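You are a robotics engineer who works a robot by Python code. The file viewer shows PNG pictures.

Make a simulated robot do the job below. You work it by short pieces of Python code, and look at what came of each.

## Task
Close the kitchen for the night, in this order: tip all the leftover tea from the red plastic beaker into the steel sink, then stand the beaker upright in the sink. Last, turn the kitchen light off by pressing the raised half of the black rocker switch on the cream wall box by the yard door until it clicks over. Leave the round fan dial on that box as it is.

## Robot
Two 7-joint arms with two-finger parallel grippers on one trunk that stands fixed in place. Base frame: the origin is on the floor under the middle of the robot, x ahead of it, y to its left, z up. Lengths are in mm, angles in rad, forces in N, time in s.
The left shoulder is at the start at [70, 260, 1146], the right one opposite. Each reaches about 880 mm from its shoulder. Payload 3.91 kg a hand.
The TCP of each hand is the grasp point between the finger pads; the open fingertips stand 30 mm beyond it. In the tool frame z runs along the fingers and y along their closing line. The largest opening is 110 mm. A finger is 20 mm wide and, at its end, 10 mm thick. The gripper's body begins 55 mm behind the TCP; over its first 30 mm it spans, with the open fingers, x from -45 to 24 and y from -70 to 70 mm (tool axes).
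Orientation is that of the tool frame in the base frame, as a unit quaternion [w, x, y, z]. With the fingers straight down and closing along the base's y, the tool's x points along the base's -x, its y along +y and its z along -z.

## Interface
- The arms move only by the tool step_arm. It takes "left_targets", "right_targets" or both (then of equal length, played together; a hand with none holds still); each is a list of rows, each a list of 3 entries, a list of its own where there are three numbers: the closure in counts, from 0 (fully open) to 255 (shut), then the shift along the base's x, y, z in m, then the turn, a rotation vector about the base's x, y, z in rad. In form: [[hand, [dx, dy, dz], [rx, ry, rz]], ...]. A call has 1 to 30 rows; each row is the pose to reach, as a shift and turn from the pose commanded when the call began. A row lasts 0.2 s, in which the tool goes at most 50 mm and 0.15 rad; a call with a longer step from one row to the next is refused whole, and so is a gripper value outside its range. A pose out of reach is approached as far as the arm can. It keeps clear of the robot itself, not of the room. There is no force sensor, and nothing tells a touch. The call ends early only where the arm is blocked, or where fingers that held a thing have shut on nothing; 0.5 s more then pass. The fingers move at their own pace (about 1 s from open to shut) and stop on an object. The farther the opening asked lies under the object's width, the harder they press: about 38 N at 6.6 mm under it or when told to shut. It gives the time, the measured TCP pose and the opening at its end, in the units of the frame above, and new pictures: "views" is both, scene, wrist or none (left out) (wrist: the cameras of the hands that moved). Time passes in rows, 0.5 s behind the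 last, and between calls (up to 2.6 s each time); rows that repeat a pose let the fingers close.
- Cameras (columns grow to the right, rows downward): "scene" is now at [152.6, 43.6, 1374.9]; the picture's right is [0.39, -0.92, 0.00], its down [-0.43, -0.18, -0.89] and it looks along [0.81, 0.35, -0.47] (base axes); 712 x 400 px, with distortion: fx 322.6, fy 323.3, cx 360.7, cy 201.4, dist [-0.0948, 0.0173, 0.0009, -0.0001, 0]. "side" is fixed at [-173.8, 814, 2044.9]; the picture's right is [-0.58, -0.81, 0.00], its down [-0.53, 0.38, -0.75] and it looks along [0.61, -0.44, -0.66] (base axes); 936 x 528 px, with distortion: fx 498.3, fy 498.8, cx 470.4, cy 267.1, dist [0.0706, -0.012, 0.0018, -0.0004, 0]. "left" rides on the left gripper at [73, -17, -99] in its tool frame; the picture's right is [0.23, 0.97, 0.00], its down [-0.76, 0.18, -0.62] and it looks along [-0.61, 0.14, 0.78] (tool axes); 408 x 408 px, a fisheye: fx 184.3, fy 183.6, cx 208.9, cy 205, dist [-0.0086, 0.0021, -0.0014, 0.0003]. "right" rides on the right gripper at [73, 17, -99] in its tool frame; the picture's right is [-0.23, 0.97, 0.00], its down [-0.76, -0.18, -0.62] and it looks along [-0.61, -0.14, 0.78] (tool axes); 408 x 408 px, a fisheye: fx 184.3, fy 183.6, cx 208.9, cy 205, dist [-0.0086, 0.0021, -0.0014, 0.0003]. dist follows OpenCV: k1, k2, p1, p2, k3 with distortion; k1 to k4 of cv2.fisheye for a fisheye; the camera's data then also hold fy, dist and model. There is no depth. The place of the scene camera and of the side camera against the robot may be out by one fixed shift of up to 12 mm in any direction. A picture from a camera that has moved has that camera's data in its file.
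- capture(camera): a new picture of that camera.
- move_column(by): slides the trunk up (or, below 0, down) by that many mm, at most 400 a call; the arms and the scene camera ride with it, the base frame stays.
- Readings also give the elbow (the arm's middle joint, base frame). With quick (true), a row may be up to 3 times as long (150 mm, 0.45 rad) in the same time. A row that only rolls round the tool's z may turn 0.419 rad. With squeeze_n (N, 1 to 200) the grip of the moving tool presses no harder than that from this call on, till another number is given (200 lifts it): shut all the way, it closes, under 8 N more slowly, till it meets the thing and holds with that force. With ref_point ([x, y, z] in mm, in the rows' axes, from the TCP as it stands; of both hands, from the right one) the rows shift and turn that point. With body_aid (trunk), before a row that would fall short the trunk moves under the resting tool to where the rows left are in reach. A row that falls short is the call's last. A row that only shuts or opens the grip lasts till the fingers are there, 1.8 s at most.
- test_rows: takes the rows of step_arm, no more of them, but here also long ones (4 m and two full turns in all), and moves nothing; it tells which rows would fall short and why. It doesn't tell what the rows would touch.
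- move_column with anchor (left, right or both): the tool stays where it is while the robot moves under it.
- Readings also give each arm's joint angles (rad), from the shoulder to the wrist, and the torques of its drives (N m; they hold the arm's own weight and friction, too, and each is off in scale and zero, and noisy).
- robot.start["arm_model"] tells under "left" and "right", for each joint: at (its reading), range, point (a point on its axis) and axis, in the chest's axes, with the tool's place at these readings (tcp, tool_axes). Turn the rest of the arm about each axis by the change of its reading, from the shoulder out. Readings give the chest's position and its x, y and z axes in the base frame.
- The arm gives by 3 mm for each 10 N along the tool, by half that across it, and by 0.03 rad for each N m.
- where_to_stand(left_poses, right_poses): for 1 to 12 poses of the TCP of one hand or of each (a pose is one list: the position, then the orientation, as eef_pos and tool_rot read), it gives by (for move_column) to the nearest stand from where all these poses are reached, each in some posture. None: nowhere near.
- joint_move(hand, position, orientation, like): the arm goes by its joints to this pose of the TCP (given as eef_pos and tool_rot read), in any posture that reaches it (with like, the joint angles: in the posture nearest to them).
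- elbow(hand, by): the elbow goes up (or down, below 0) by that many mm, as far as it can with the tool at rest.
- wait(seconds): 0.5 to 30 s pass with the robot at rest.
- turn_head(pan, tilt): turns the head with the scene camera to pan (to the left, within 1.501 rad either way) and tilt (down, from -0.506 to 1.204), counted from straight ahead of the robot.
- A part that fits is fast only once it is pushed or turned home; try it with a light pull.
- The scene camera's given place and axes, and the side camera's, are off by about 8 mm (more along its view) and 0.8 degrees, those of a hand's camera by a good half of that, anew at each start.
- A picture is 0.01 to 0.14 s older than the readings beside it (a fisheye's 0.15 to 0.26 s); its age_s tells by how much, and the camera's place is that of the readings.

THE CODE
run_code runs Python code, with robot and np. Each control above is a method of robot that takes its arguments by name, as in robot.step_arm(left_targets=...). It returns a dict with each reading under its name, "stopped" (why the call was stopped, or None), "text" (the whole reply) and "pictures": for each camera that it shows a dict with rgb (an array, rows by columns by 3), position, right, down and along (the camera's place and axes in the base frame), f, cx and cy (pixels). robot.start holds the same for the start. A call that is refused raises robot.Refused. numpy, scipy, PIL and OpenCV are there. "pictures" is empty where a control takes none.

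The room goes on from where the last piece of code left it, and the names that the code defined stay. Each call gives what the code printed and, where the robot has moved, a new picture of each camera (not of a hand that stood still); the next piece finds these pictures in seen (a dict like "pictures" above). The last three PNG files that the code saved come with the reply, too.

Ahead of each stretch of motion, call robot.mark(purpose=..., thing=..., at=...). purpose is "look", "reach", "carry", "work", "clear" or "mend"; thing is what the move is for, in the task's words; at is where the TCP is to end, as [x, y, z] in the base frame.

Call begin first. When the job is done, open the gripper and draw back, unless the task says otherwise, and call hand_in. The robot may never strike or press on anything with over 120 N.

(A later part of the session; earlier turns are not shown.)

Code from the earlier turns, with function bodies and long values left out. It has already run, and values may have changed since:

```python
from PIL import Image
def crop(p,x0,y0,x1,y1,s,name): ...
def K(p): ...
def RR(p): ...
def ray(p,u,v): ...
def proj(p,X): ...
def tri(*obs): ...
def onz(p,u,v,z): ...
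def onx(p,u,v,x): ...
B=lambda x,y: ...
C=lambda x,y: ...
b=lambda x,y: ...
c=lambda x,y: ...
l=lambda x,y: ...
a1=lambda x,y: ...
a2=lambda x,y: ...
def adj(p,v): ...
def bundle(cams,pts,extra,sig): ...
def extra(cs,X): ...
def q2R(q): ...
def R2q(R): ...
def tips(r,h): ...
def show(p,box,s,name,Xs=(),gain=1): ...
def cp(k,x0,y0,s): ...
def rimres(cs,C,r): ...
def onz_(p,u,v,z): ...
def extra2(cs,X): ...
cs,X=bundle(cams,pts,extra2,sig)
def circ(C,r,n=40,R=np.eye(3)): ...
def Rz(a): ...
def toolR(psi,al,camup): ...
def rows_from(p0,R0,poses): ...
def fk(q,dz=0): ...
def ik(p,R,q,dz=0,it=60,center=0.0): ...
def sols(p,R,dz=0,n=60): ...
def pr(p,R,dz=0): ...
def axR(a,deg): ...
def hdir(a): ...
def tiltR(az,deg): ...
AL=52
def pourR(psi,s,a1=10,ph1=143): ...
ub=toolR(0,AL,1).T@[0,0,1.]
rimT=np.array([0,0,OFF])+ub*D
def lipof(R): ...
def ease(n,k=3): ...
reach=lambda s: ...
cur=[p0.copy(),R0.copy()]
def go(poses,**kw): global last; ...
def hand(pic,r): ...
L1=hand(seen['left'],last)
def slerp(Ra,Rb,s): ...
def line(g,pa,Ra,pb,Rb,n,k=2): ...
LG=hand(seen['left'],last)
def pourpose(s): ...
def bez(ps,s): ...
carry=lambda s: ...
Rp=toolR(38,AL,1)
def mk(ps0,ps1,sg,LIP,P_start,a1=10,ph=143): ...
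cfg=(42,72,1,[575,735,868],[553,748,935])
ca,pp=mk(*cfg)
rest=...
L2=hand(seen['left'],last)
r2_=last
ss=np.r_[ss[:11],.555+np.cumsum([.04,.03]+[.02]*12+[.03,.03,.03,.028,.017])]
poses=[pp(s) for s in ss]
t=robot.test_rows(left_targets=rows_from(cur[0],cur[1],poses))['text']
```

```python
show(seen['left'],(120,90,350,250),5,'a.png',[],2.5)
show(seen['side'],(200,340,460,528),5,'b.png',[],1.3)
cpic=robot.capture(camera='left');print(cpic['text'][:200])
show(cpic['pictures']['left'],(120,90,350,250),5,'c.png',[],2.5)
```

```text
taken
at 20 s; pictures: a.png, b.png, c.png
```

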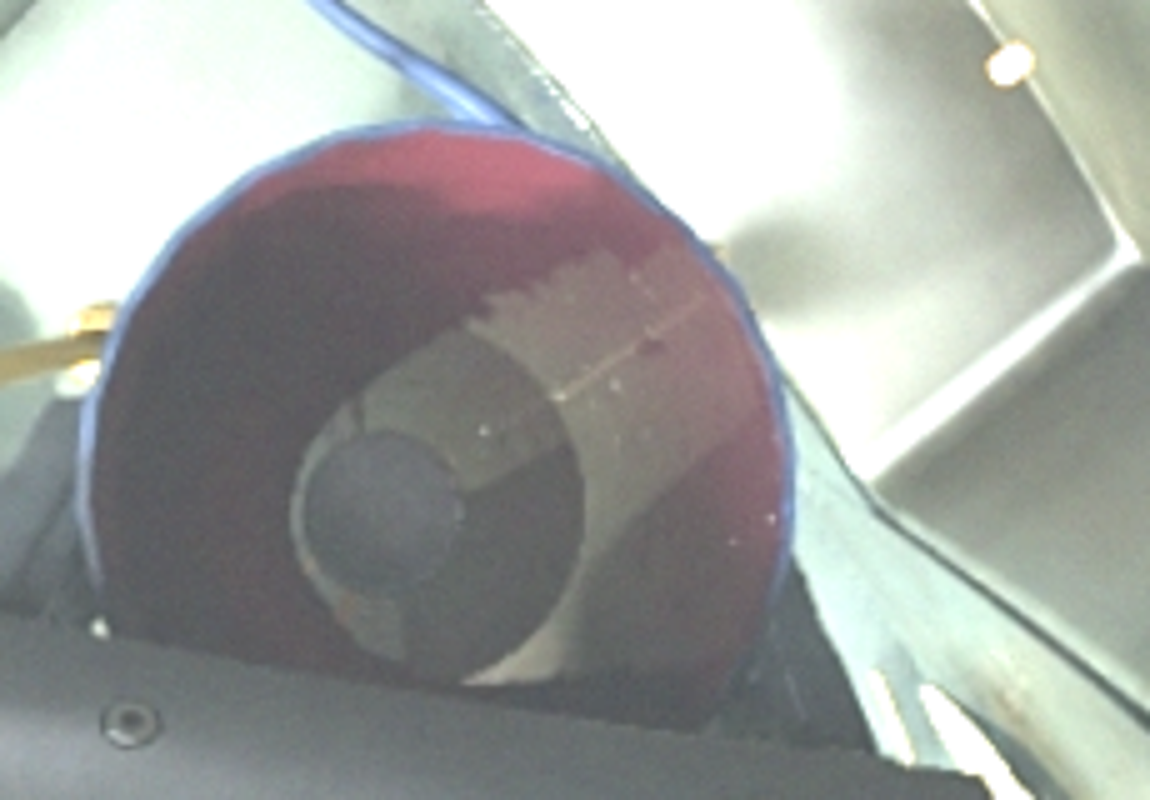

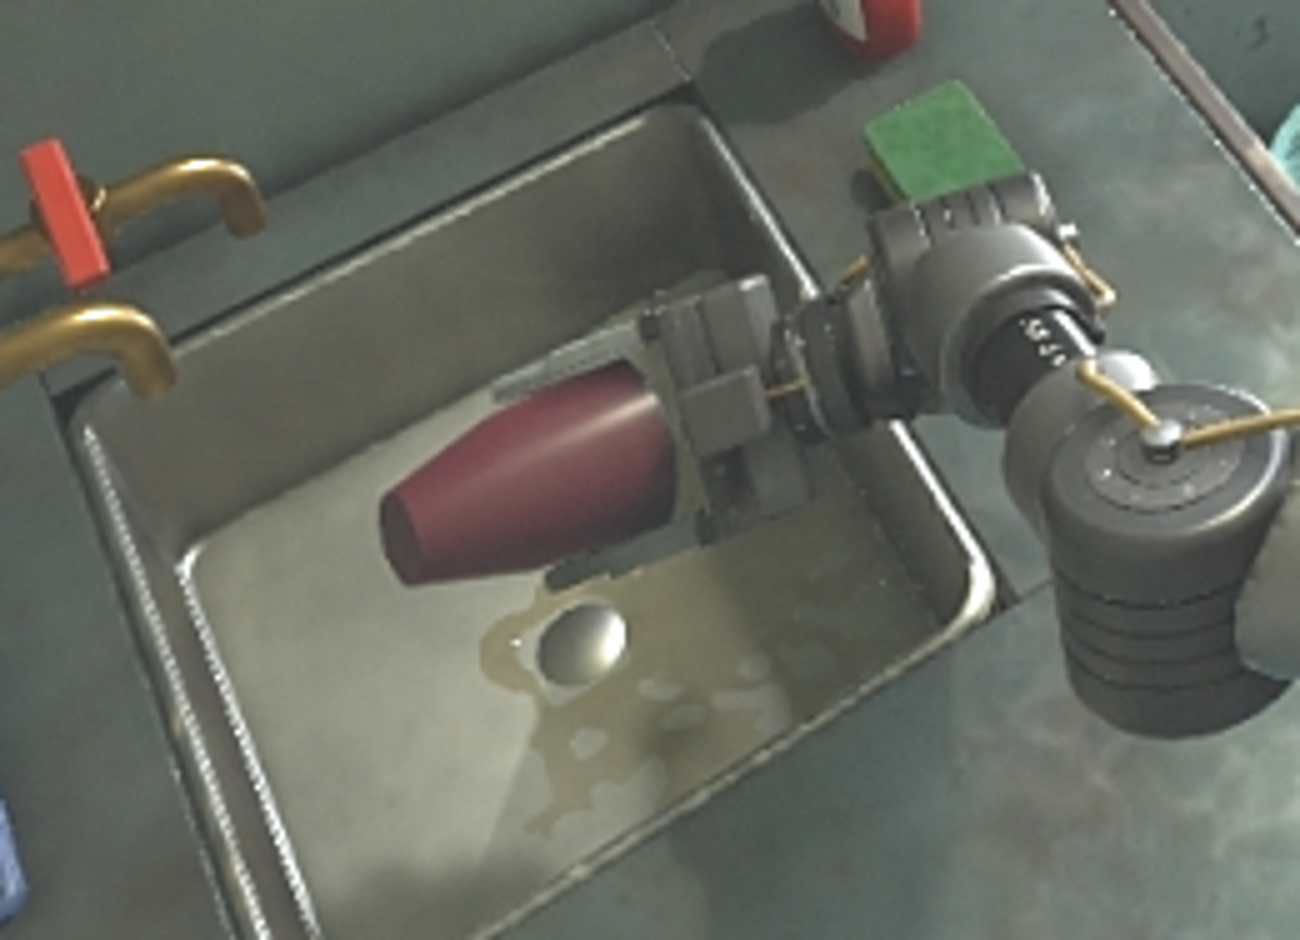

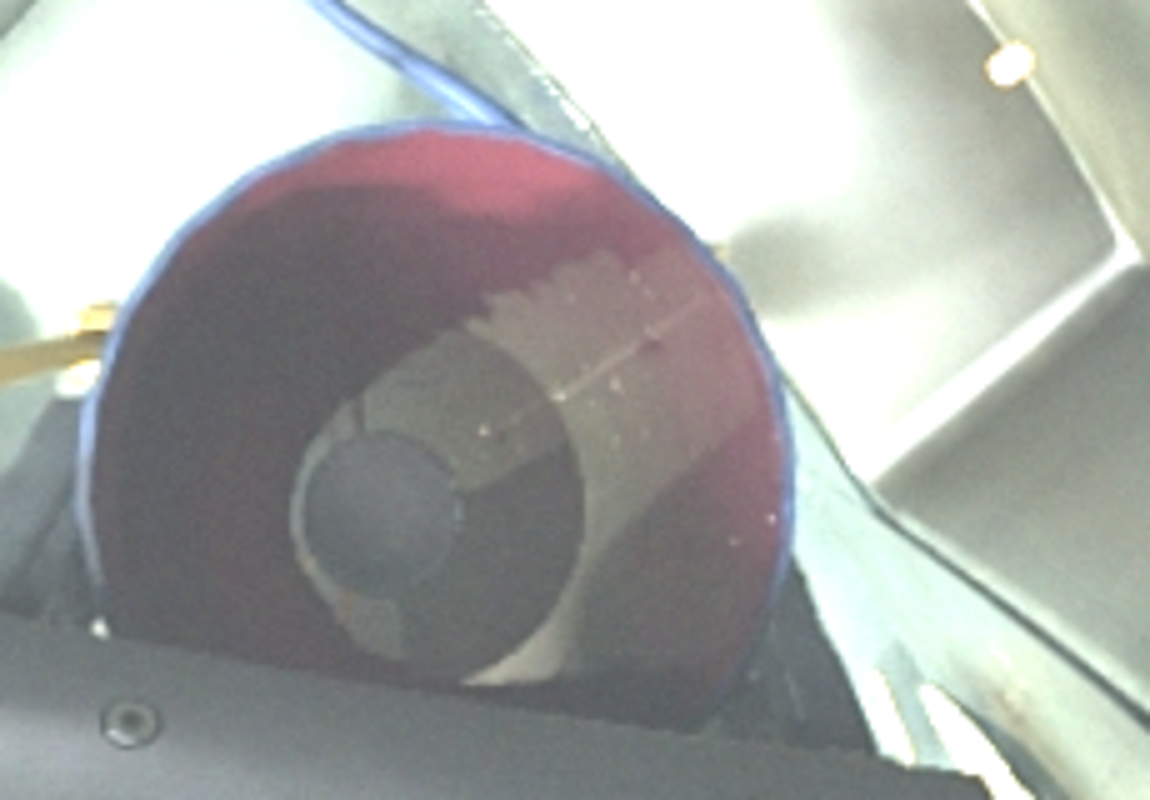

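```python
robot.wait(seconds=2)
cpic=robot.capture(camera='left')
show(cpic['pictures']['left'],(120,60,400,250),4,'a.png',[],2.2)
kn=[X[k] for k in('seam','hFR','hFL','hNL','hNR','cc','flFL','drain','s1','s2','s3','s4','brush')]
show(LG,(10,0,350,190),5,'b.png',[kn],1.5)
show(L2,(40,0,380,290),4,'c.png',[kn,circ(np.array(r2_['left_eef_pos'])+q2R(r2_['left_tool_rot'])@rimT,43)],1.5)
```

```text
at 22 s; pictures: scene, side, a.png, b.png, c.png
```

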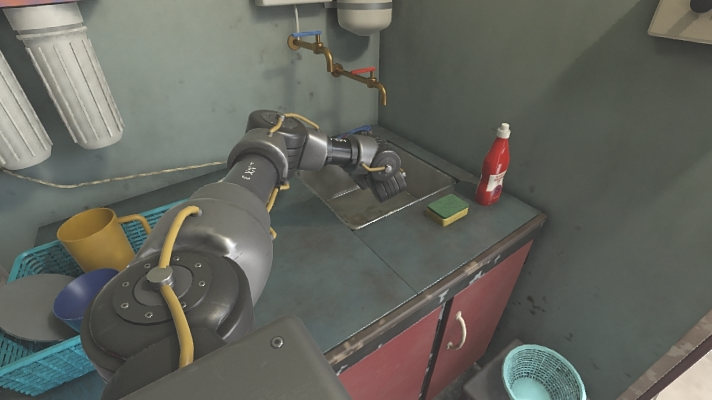

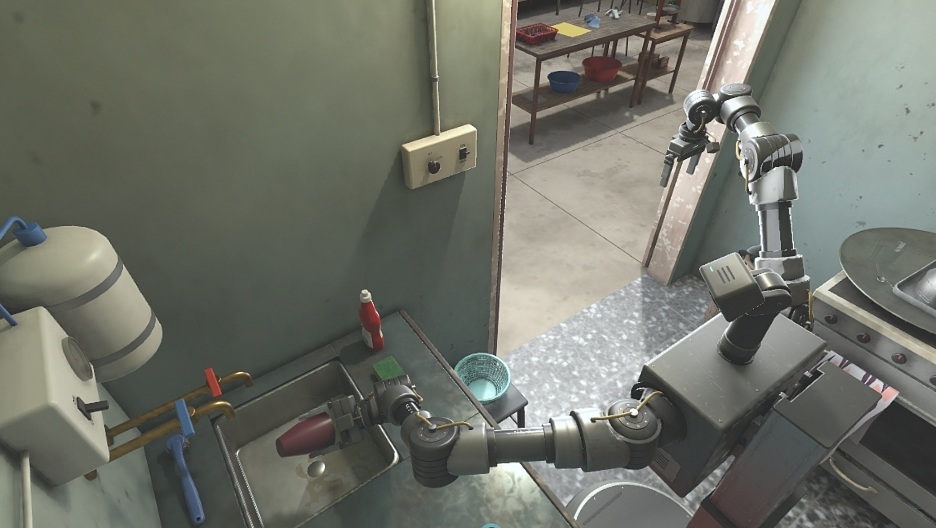

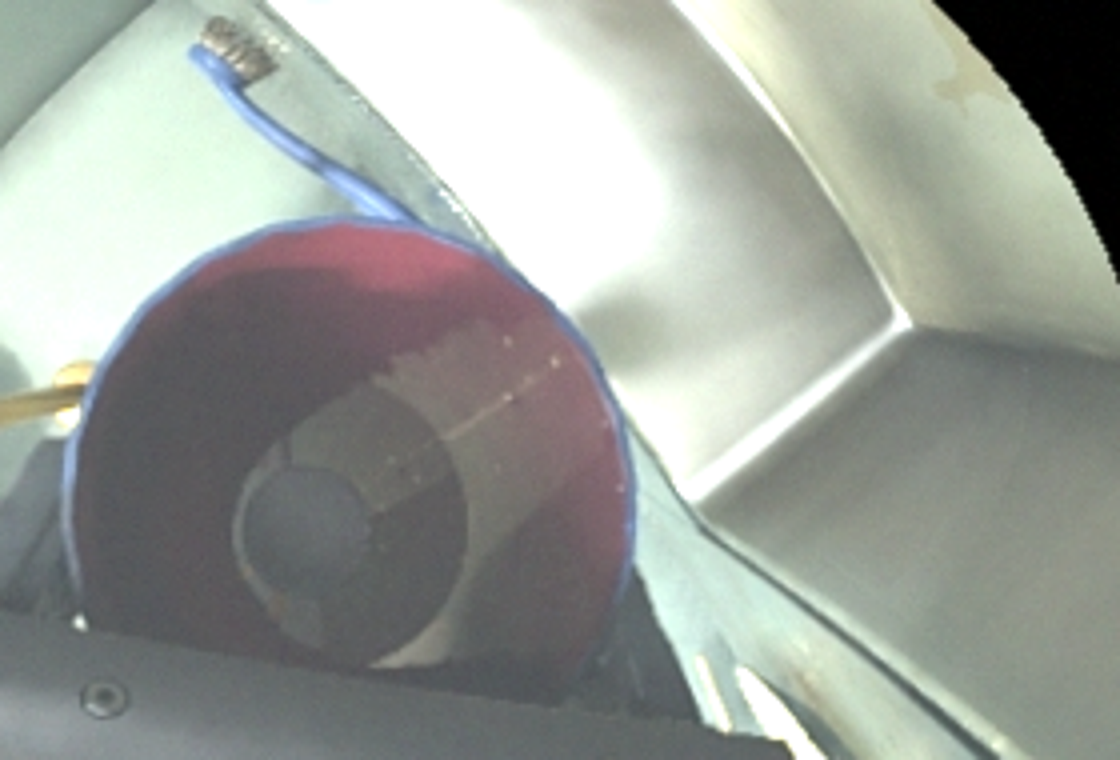

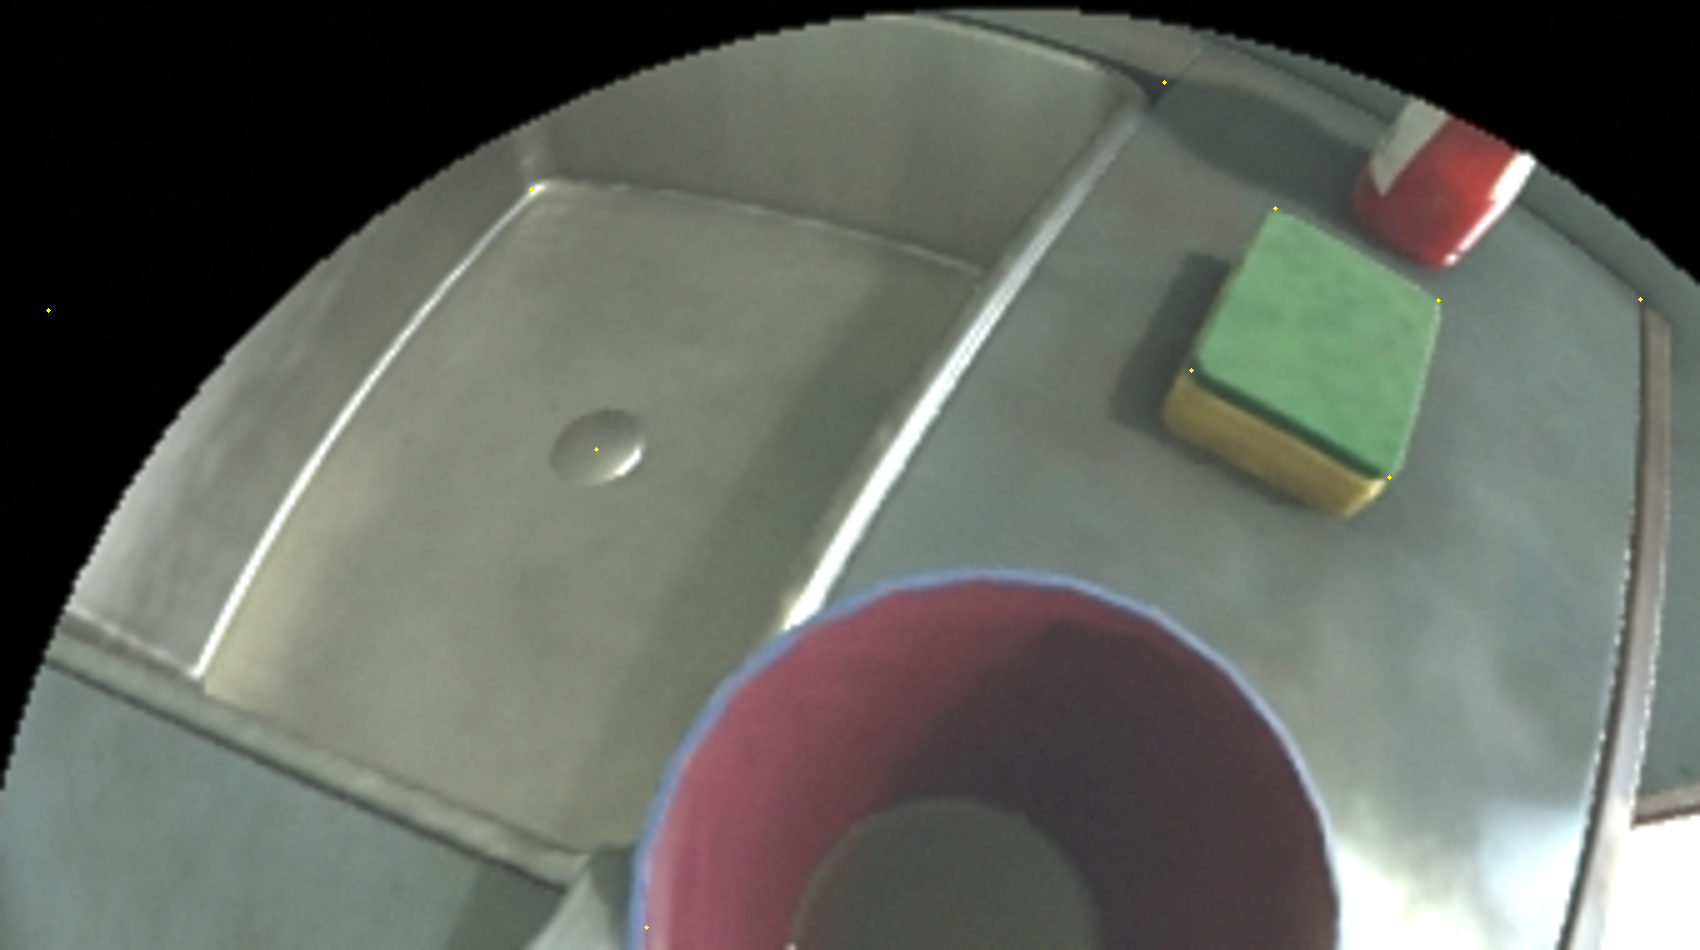

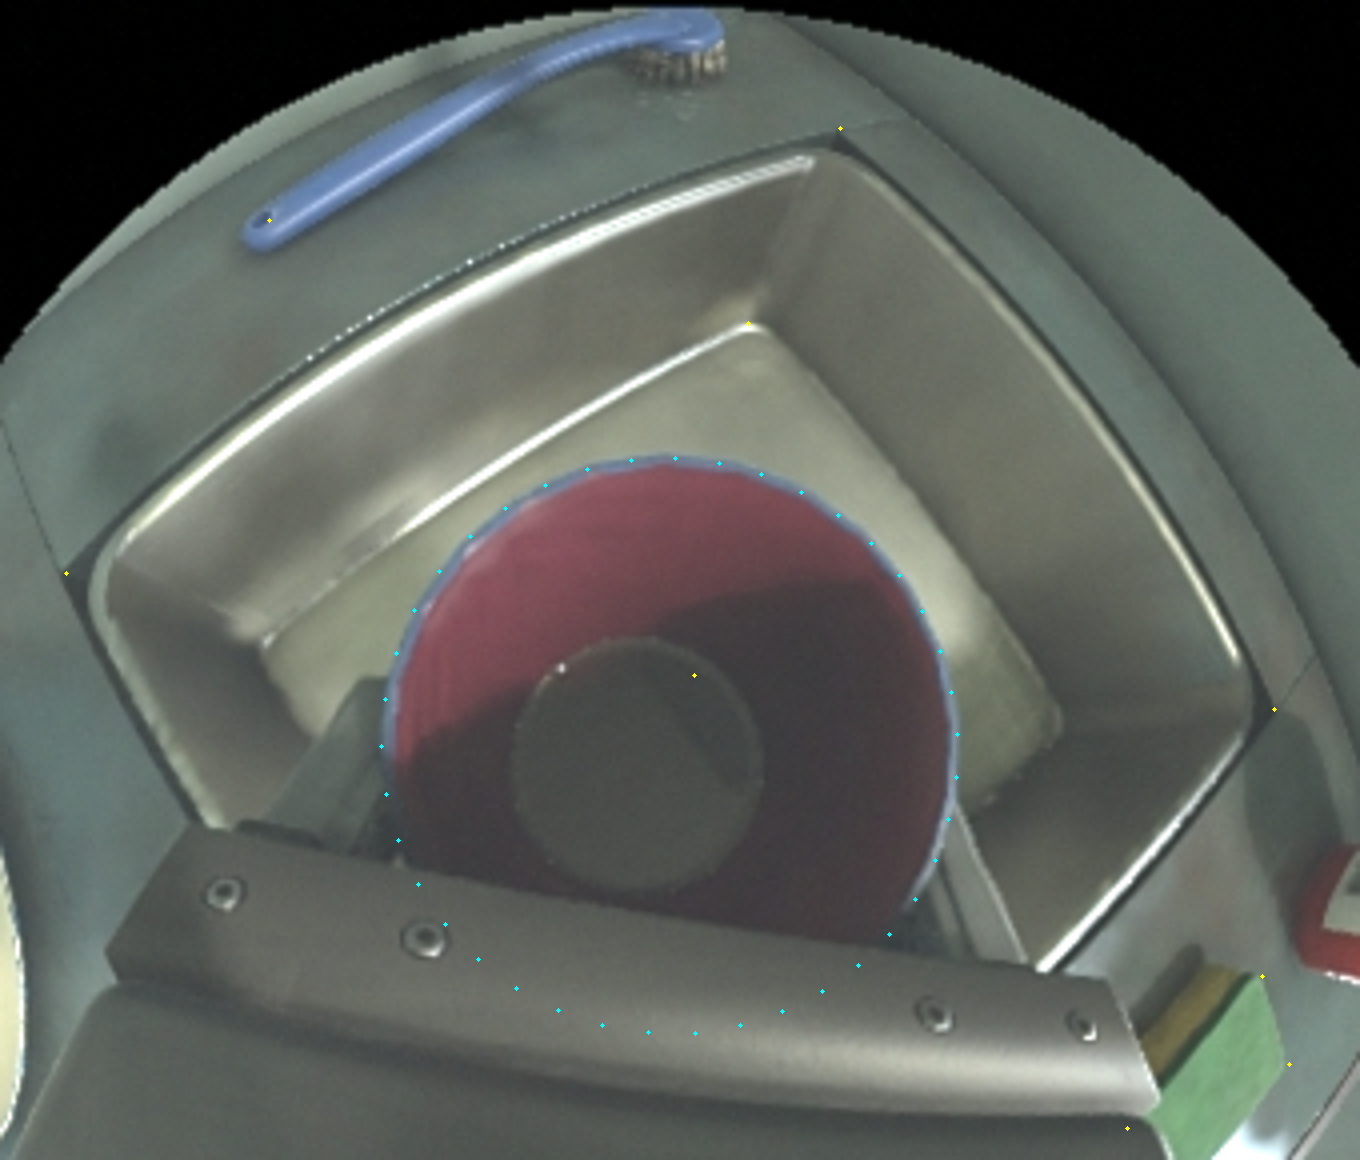

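```python
L3=hand(cpic['pictures']['left'],last)
f=lambda p,x0,y0,s,x,y:(p,x0+(x+.5)/s-.5,y0+(y+.5)/s-.5)
print('drain',tri(f(LG,10,0,5,598,448),f(L1,30,0,5,563,432),(cs['lf'],)+l(641,592)[1:],(cs['sd'],)+c(506,796)[1:]))
print('hFR',tri(f(LG,10,0,5,1165,86),f(L2,40,0,4,1274,709),(cs['lf'],)+l(346,915)[1:],(cs['sd'],)+c(594,345)[1:]))
sdn=dict(cs['sd']);sdn['rgb']=seen['side']['rgb']
show(sdn,(270,430,370,520),10,'a.png',[],1.5)
show(L3,(300,20,400,120),10,'b.png',[],1.5)
PL=np.array([585,731,756.]);Rp=toolR(40,AL,1);Pt=PL-Rp[:,2]*10;print(Pt)
pe=cur[0].copy()
def back(u):
    s=1-u;R=toolR(40+(72-40)*s,AL+(10-AL)*s,1)@Rz(143*s)
    return (255,np.r_[pe[:2]+(Pt[:2]-pe[:2])*u,pe[2]-45*u**3],R)
poses=[back(u) for u in ease(20,2)]
zs=poses[-1][1][2]
poses+=[(255,np.r_[Pt[:2],zs+(Pt[2]+10-zs)*w],Rp) for w in(.13,.3,.48,.65,.8,.92,1)]
print(robot.test_rows(left_targets=rows_from(cur[0],cur[1],poses+[(255,Pt-[0,0,8],Rp),(0,Pt-Rp[:,2]*110,Rp)]))['text'])
```

```text
drain (array([632.7, 769.4, 674.5]), [0.5, 1.1, 0.2, 1.0])
hFR (array([826.5, 590.6, 831.8]), [1.1, 0.6, 3.3, 3.5])
[580.28 727.04 763.88]
every row is in reach
at 22 s; pictures: scene, side, a.png, b.png
```

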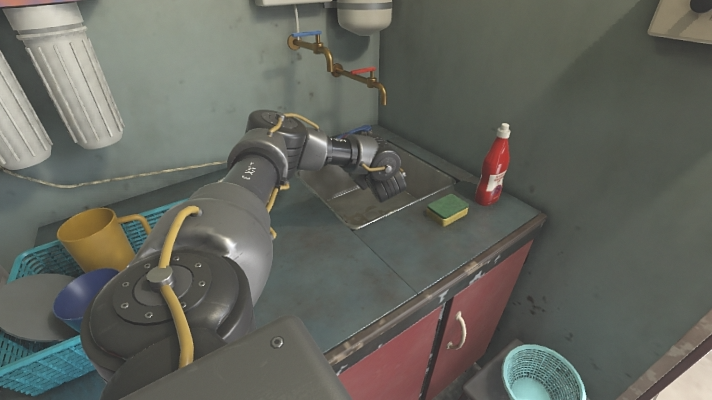

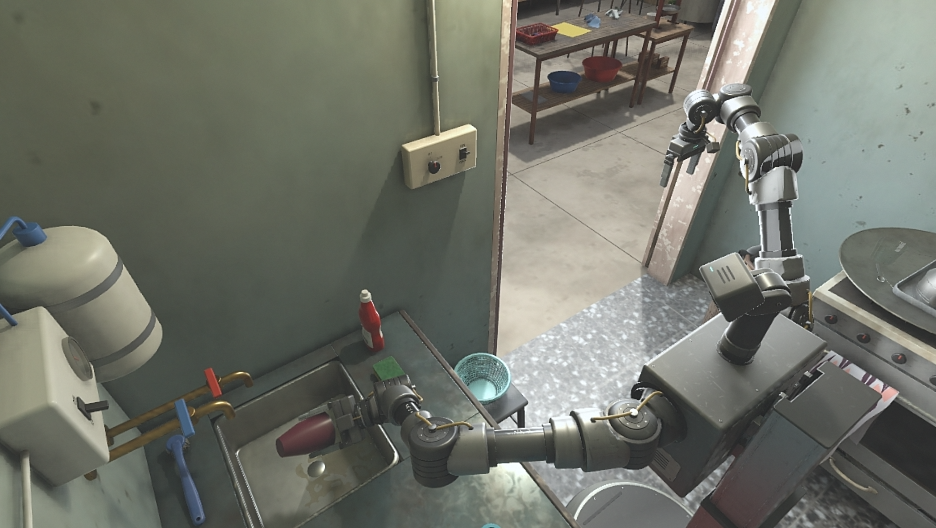

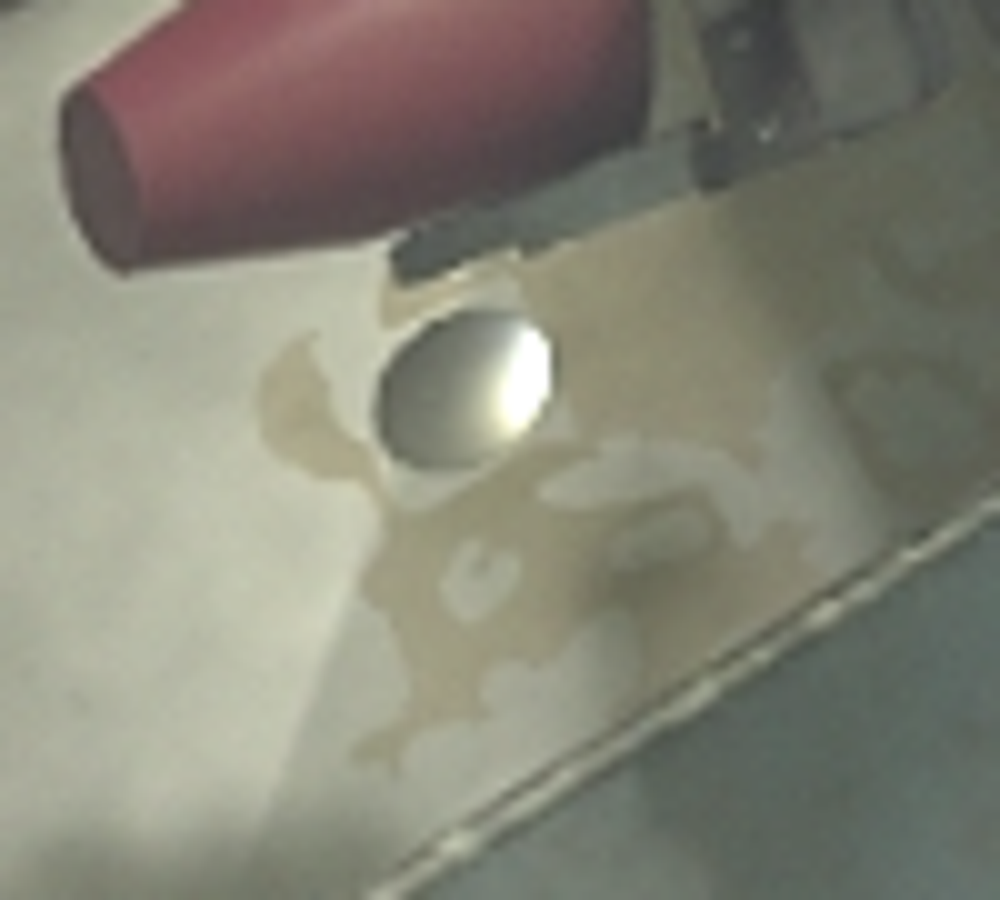

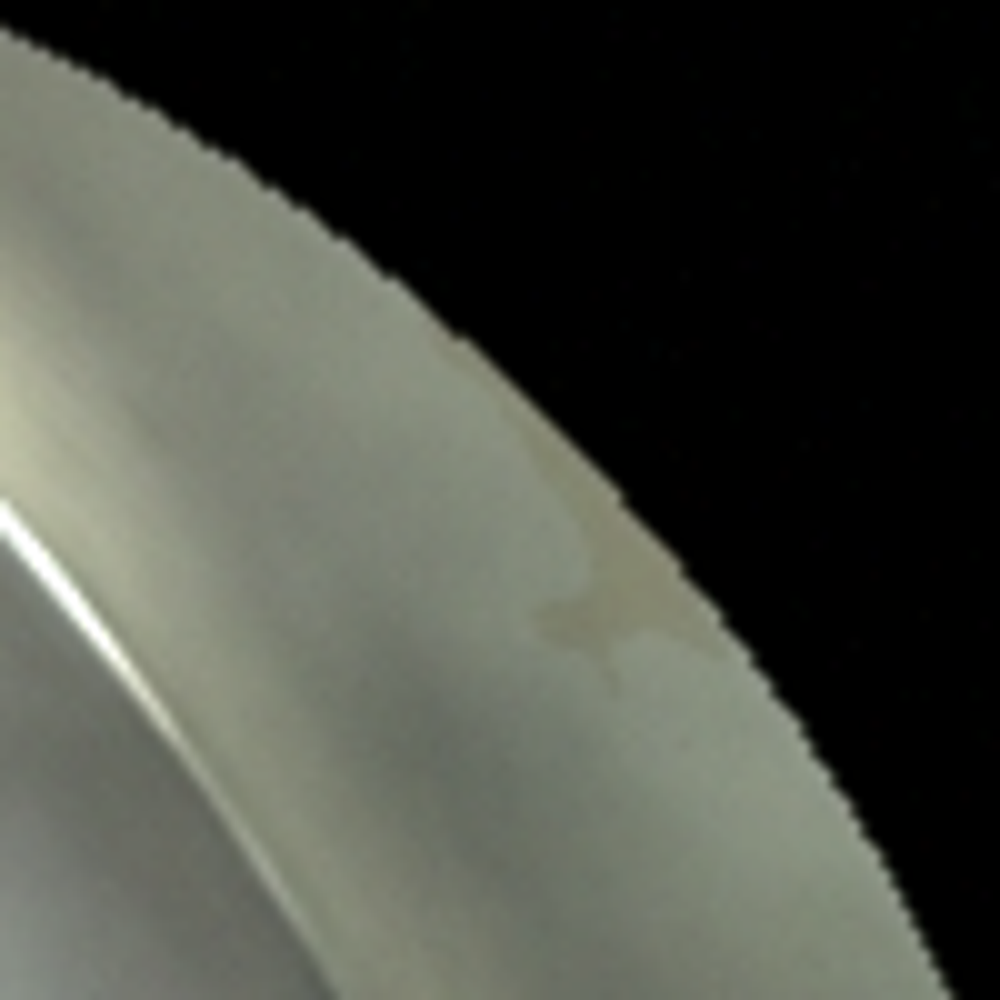

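```python
print(tri(f(sdn,270,430,10,352,752),f(L3,300,20,10,532,630)),tri(f(sdn,270,430,10,396,778),f(L3,300,20,10,614,698)))
robot.mark(purpose="carry",thing="red plastic beaker, to stand upright in the sink",at=[float(v) for v in Pt])
go(poses);rA=last
```

```text
(array([553.2, 830. , 680.5]), [0.2, 0.2]) (array([540.3, 823. , 679.8]), [0.4, 0.4])
time_s: 28.1
left_eef_pos: [581.0, 727.8, 772.0]
left_tool_rot: [-0.11, 0.889, 0.323, 0.305]
left_gripper_width: 80.2
left_joint angles: [1.077, 1.152, -1.381, 1.049, -0.656, -0.368, -1.124]
left_joint torques: [13.95, 9.81, 3.1, 0.31, 0.75, -0.11, 0.02]
left_elbow: [233.7, 593.1, 1065.0]
left joints allow a turn about the tool's z of: [2.443, -6.283]
trunk travel left (down, up): [-656.0, 284.0]
chest position: [0.9, 0.0, 1145.4] 
stopped None
err [ 0.72  0.76 -1.88] [-0.17  0.07 -0.09]
at 28 s; pictures: scene, left, side
```

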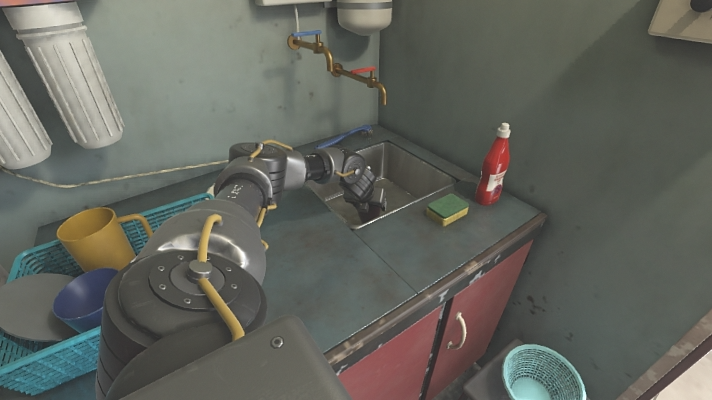

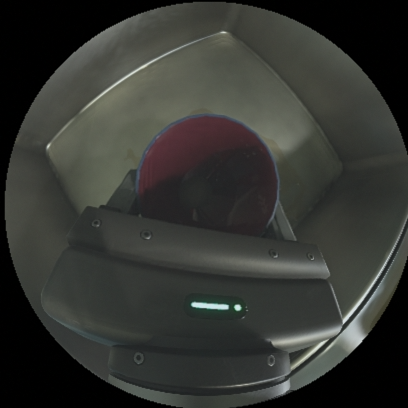

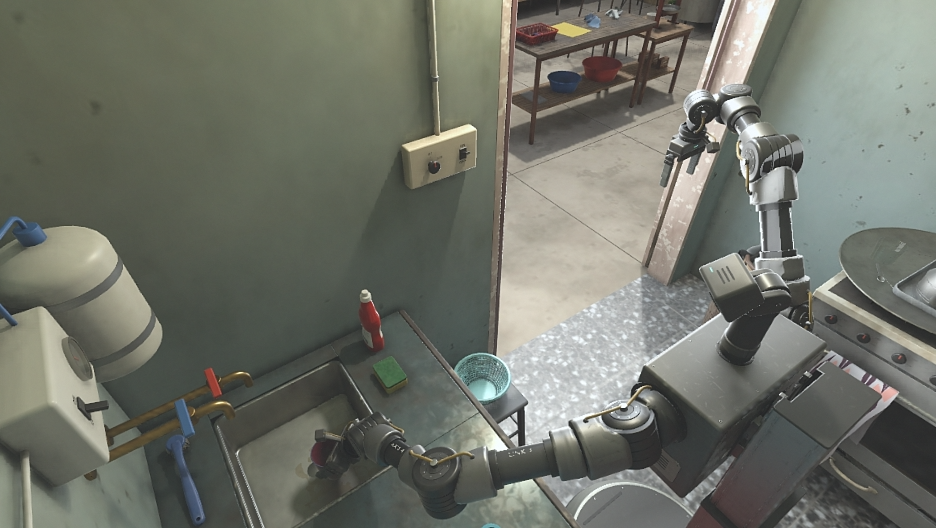

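```python
L4=hand(seen['left'],last)
def ringsT(r):
    p=np.array(r['left_eef_pos']);R=q2R(r['left_tool_rot']);return [circ(p+R@rimT,43),circ(p+R@(rimT-ub*114),19)]
show(L4,(30,20,370,260),4,'a.png',ringsT(last)+[circ([632.7,769.4,674.5],24),[X['flFL']]],2.2)
sdn['rgb']=seen['side']['rgb']
show(sdn,(260,390,420,528),7,'b.png',ringsT(last),1.5)
```

```text
at 28 s; pictures: a.png, b.png
```

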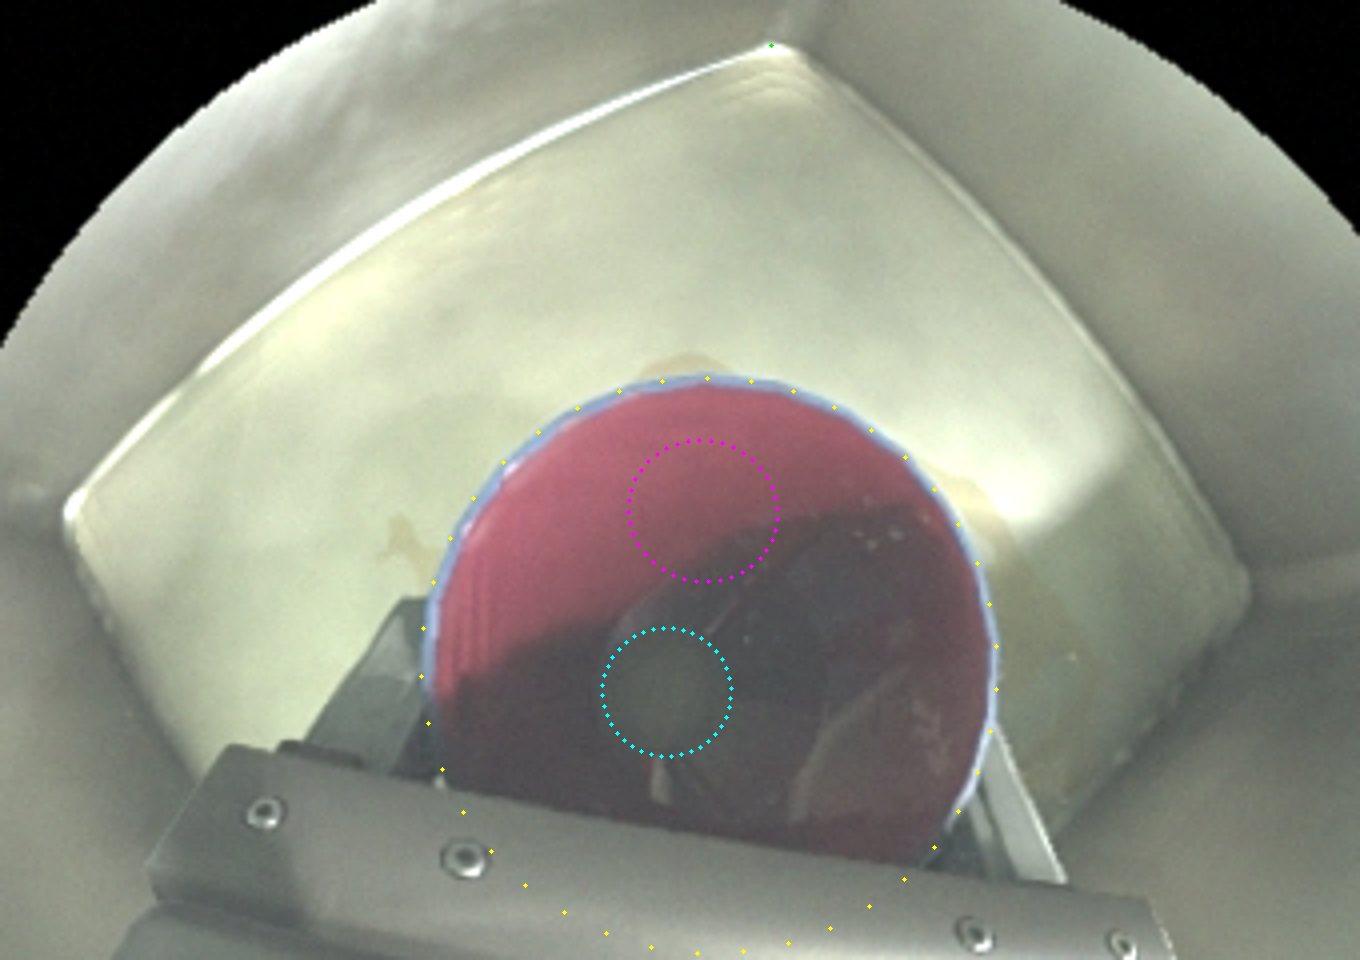

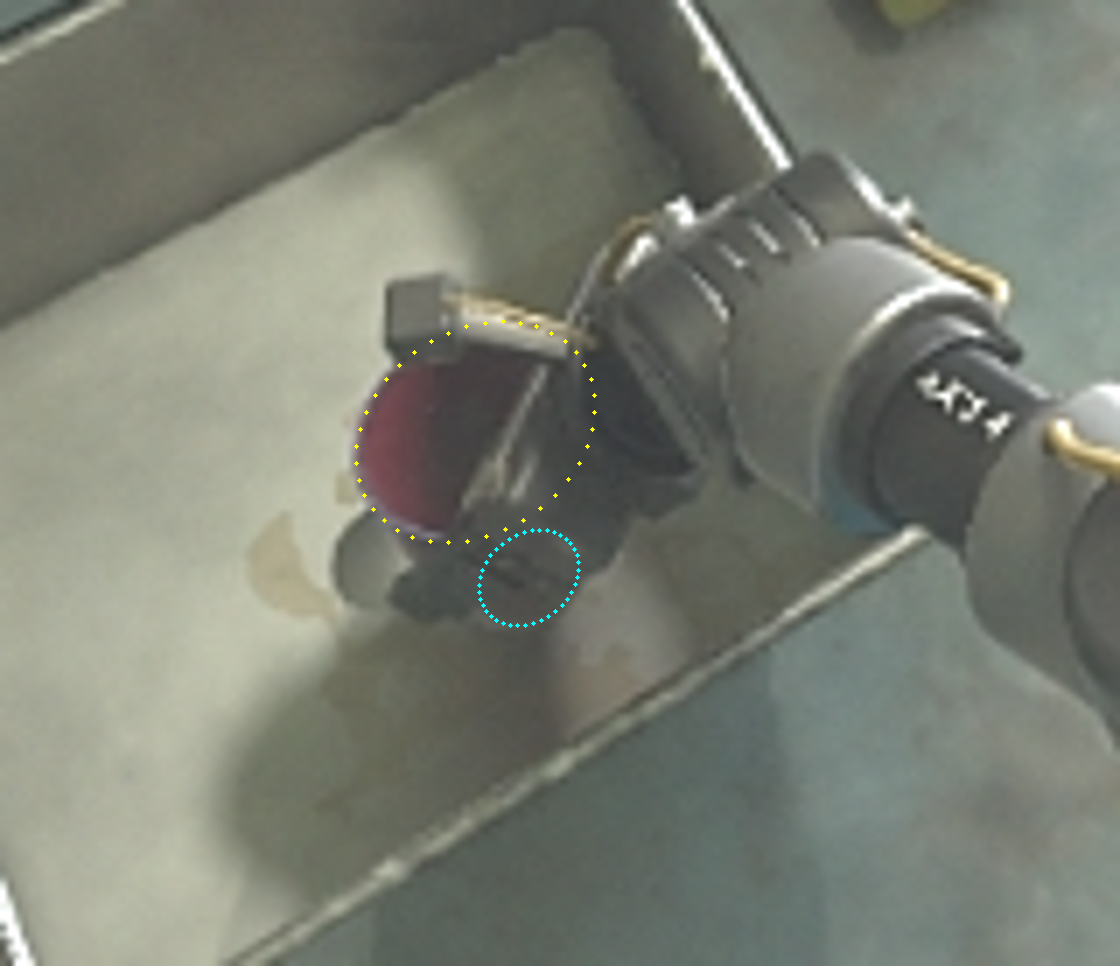

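```python
print(tri(f(sdn,270,430,10,352,752),f(L3,300,20,10,532,630),f(L4,30,20,4,398,513)),tri(f(sdn,270,430,10,396,778),f(L3,300,20,10,614,698),f(L4,30,20,4,376,557)))
print(tri(f(L3,300,20,10,532,630),f(L4,30,20,4,398,513)),tri(f(sdn,270,430,10,352,752),f(L4,30,20,4,398,513)))
print(tri(f(sdn,260,390,7,249,560),f(L4,30,20,4,690,352)))
def stretch(p,box,s):
    x0,y0,x1,y1=box;a=p['rgb'][y0:y1,x0:x1].astype(float);a=np.clip((a-22)*7,0,255).astype('uint8')
    return np.array(Image.fromarray(a).resize(((x1-x0)*s,(y1-y0)*s),Image.BICUBIC))
Image.fromarray(np.hstack([stretch(p,(150,140,250,235),5) for p in(L2,L3,L4)])).save('a.png')
```

```text
(array([554.5, 830.1, 679.6]), [0.6, 1.6, 2.0]) (array([541.2, 823.2, 679.1]), [0.1, 1.3, 1.3])
(array([555. , 828.4, 682.3]), [1.7, 1.7]) (array([556. , 830.6, 676.5]), [0.7, 0.7])
(array([666.1, 817.5, 671.5]), [1.0, 1.0])
at 28 s; pictures: a.png
```

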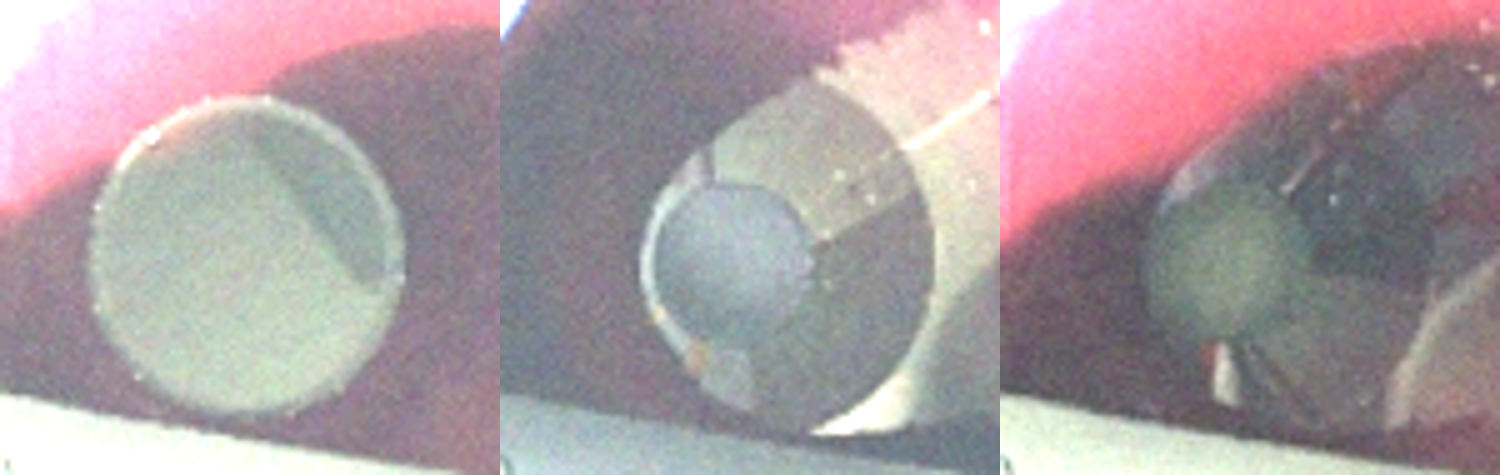

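```python
pa=cur[0].copy()
go([(255,pa-[0,0,d],Rp) for d in(3,6,8)]);rB=last
def dforce(ra,rb):
    p,R,P,A=fk(rb['left_joint angles']);J=np.cross(A,p-P)/1000
    dt=np.array(rb['left_joint torques'])-ra['left_joint torques'];print('dtau',dt,'ext force',-np.linalg.lstsq(J,dt,rcond=None)[0])
dforce(rA,rB)
```

```text
time_s: 29.0
left_eef_pos: [580.4, 727.3, 765.9]
left_tool_rot: [-0.11, 0.889, 0.323, 0.305]
left_gripper_width: 80.2
left_joint angles: [1.063, 1.141, -1.384, 1.033, -0.637, -0.361, -1.129]
left_joint torques: [13.96, 9.1, 2.88, -0.45, 0.87, -0.06, -0.02]
left_elbow: [234.2, 591.1, 1061.8]
left joints allow a turn about the tool's z of: [2.443, -6.283]
trunk travel left (down, up): [-656.0, 284.0]
chest position: [1.0, 0.1, 1145.4] 
stopped None
err [0.12 0.26 0.02] [-0.17  0.07 -0.09]
dtau [ 0.01 -0.71 -0.22 -0.76  0.12  0.05 -0.04] ext force [-3.93 -2.79  3.33]
at 29 s; pictures: scene, left, side
```

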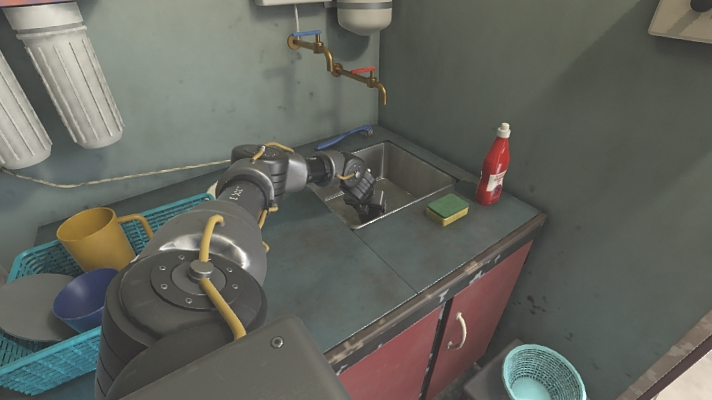

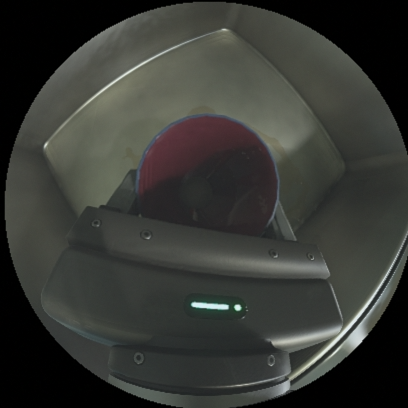

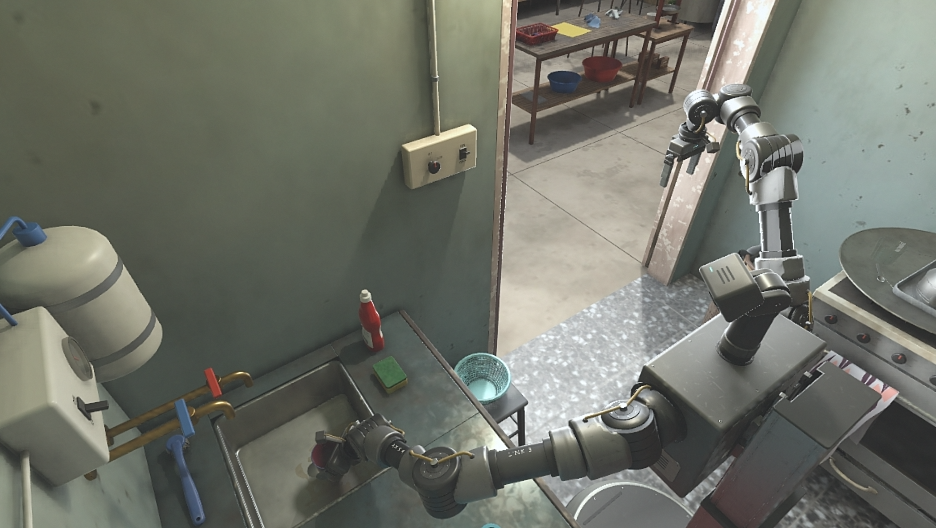

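```python
pa=cur[0].copy()
go([(255,pa-[0,0,d],Rp) for d in(1.5,3)]);rC=last
dforce(rB,rC)
```

```text
time_s: 29.7
left_eef_pos: [580.4, 727.3, 765.7]
left_tool_rot: [-0.111, 0.888, 0.324, 0.306]
left_gripper_width: 80.2
left_joint angles: [1.061, 1.14, -1.384, 1.03, -0.634, -0.361, -1.129]
left_joint torques: [11.77, 8.25, 1.91, 0.54, 0.25, 0.21, 0.11]
left_elbow: [236.0, 590.8, 1060.6]
left joints allow a turn about the tool's z of: [2.443, -6.283]
trunk travel left (down, up): [-656.0, 284.0]
chest position: [0.6, -0.3, 1145.5] 
stopped None
err [0.12 0.26 2.82] [-0.05 -0.04  0.07]
dtau [-2.19 -0.85 -0.97  0.99 -0.62  0.27  0.13] ext force [2.88 2.77 1.7 ]
at 30 s; pictures: scene, side
```

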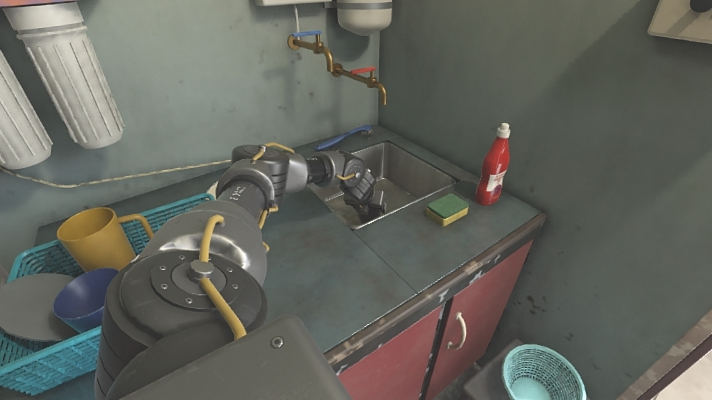

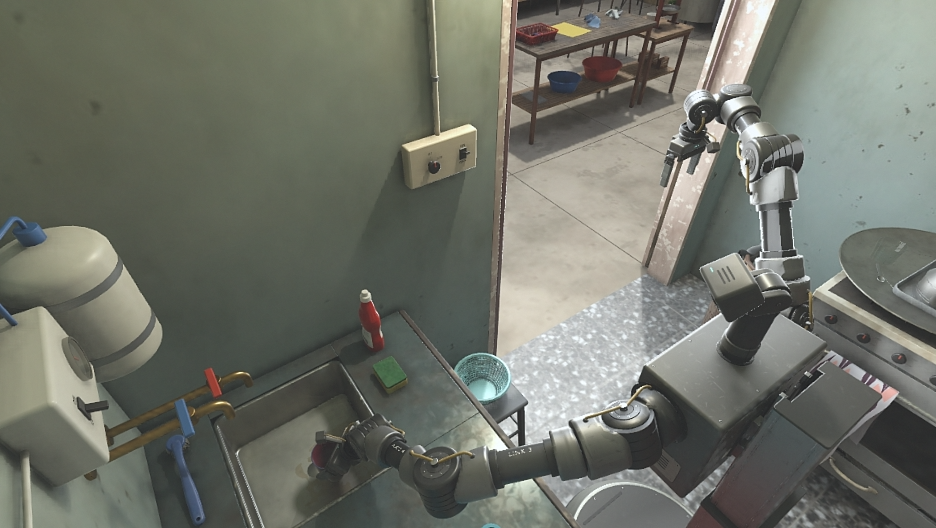

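```python
pa=cur[0].copy();pb=pa+[0,0,2]
out=pb-Rp[:,2]*110+[0,0,45]
poses=[(0,pa,Rp)]+[(0,bez([pb,pb-Rp[:,2]*80,out],s),Rp) for s in ease(7,2)]
t=robot.test_rows(left_targets=rows_from(cur[0],cur[1],poses))['text'];print(t)
robot.mark(purpose="clear",thing="red plastic beaker",at=[float(v) for v in out])
go(poses)
L5=hand(seen['left'],last)
show(L5,(60,20,360,240),4,'a.png',[circ([585,731,792.5],43),circ([585,731,678],19)],2)
```

```text
every row is in reach
time_s: 32.2
left_eef_pos: [528.2, 683.5, 896.4]
left_tool_rot: [-0.111, 0.888, 0.324, 0.307]
left_gripper_width: 109.9
left_joint angles: [1.22, 1.379, -1.237, 1.552, -1.066, -0.543, -0.866]
left_joint torques: [11.79, 5.99, 4.15, 0.24, 0.54, -0.14, 0.01]
left_elbow: [169.0, 624.8, 1119.5]
left joints allow a turn about the tool's z of: [2.094, -3.84]
trunk travel left (down, up): [-656.0, 284.0]
chest position: [0.9, 0.0, 1145.4] 
stopped None
err [-0.21 -0.01 -0.16] [-0.01 -0.15  0.05]
at 32 s; pictures: scene, left, side, a.png
```

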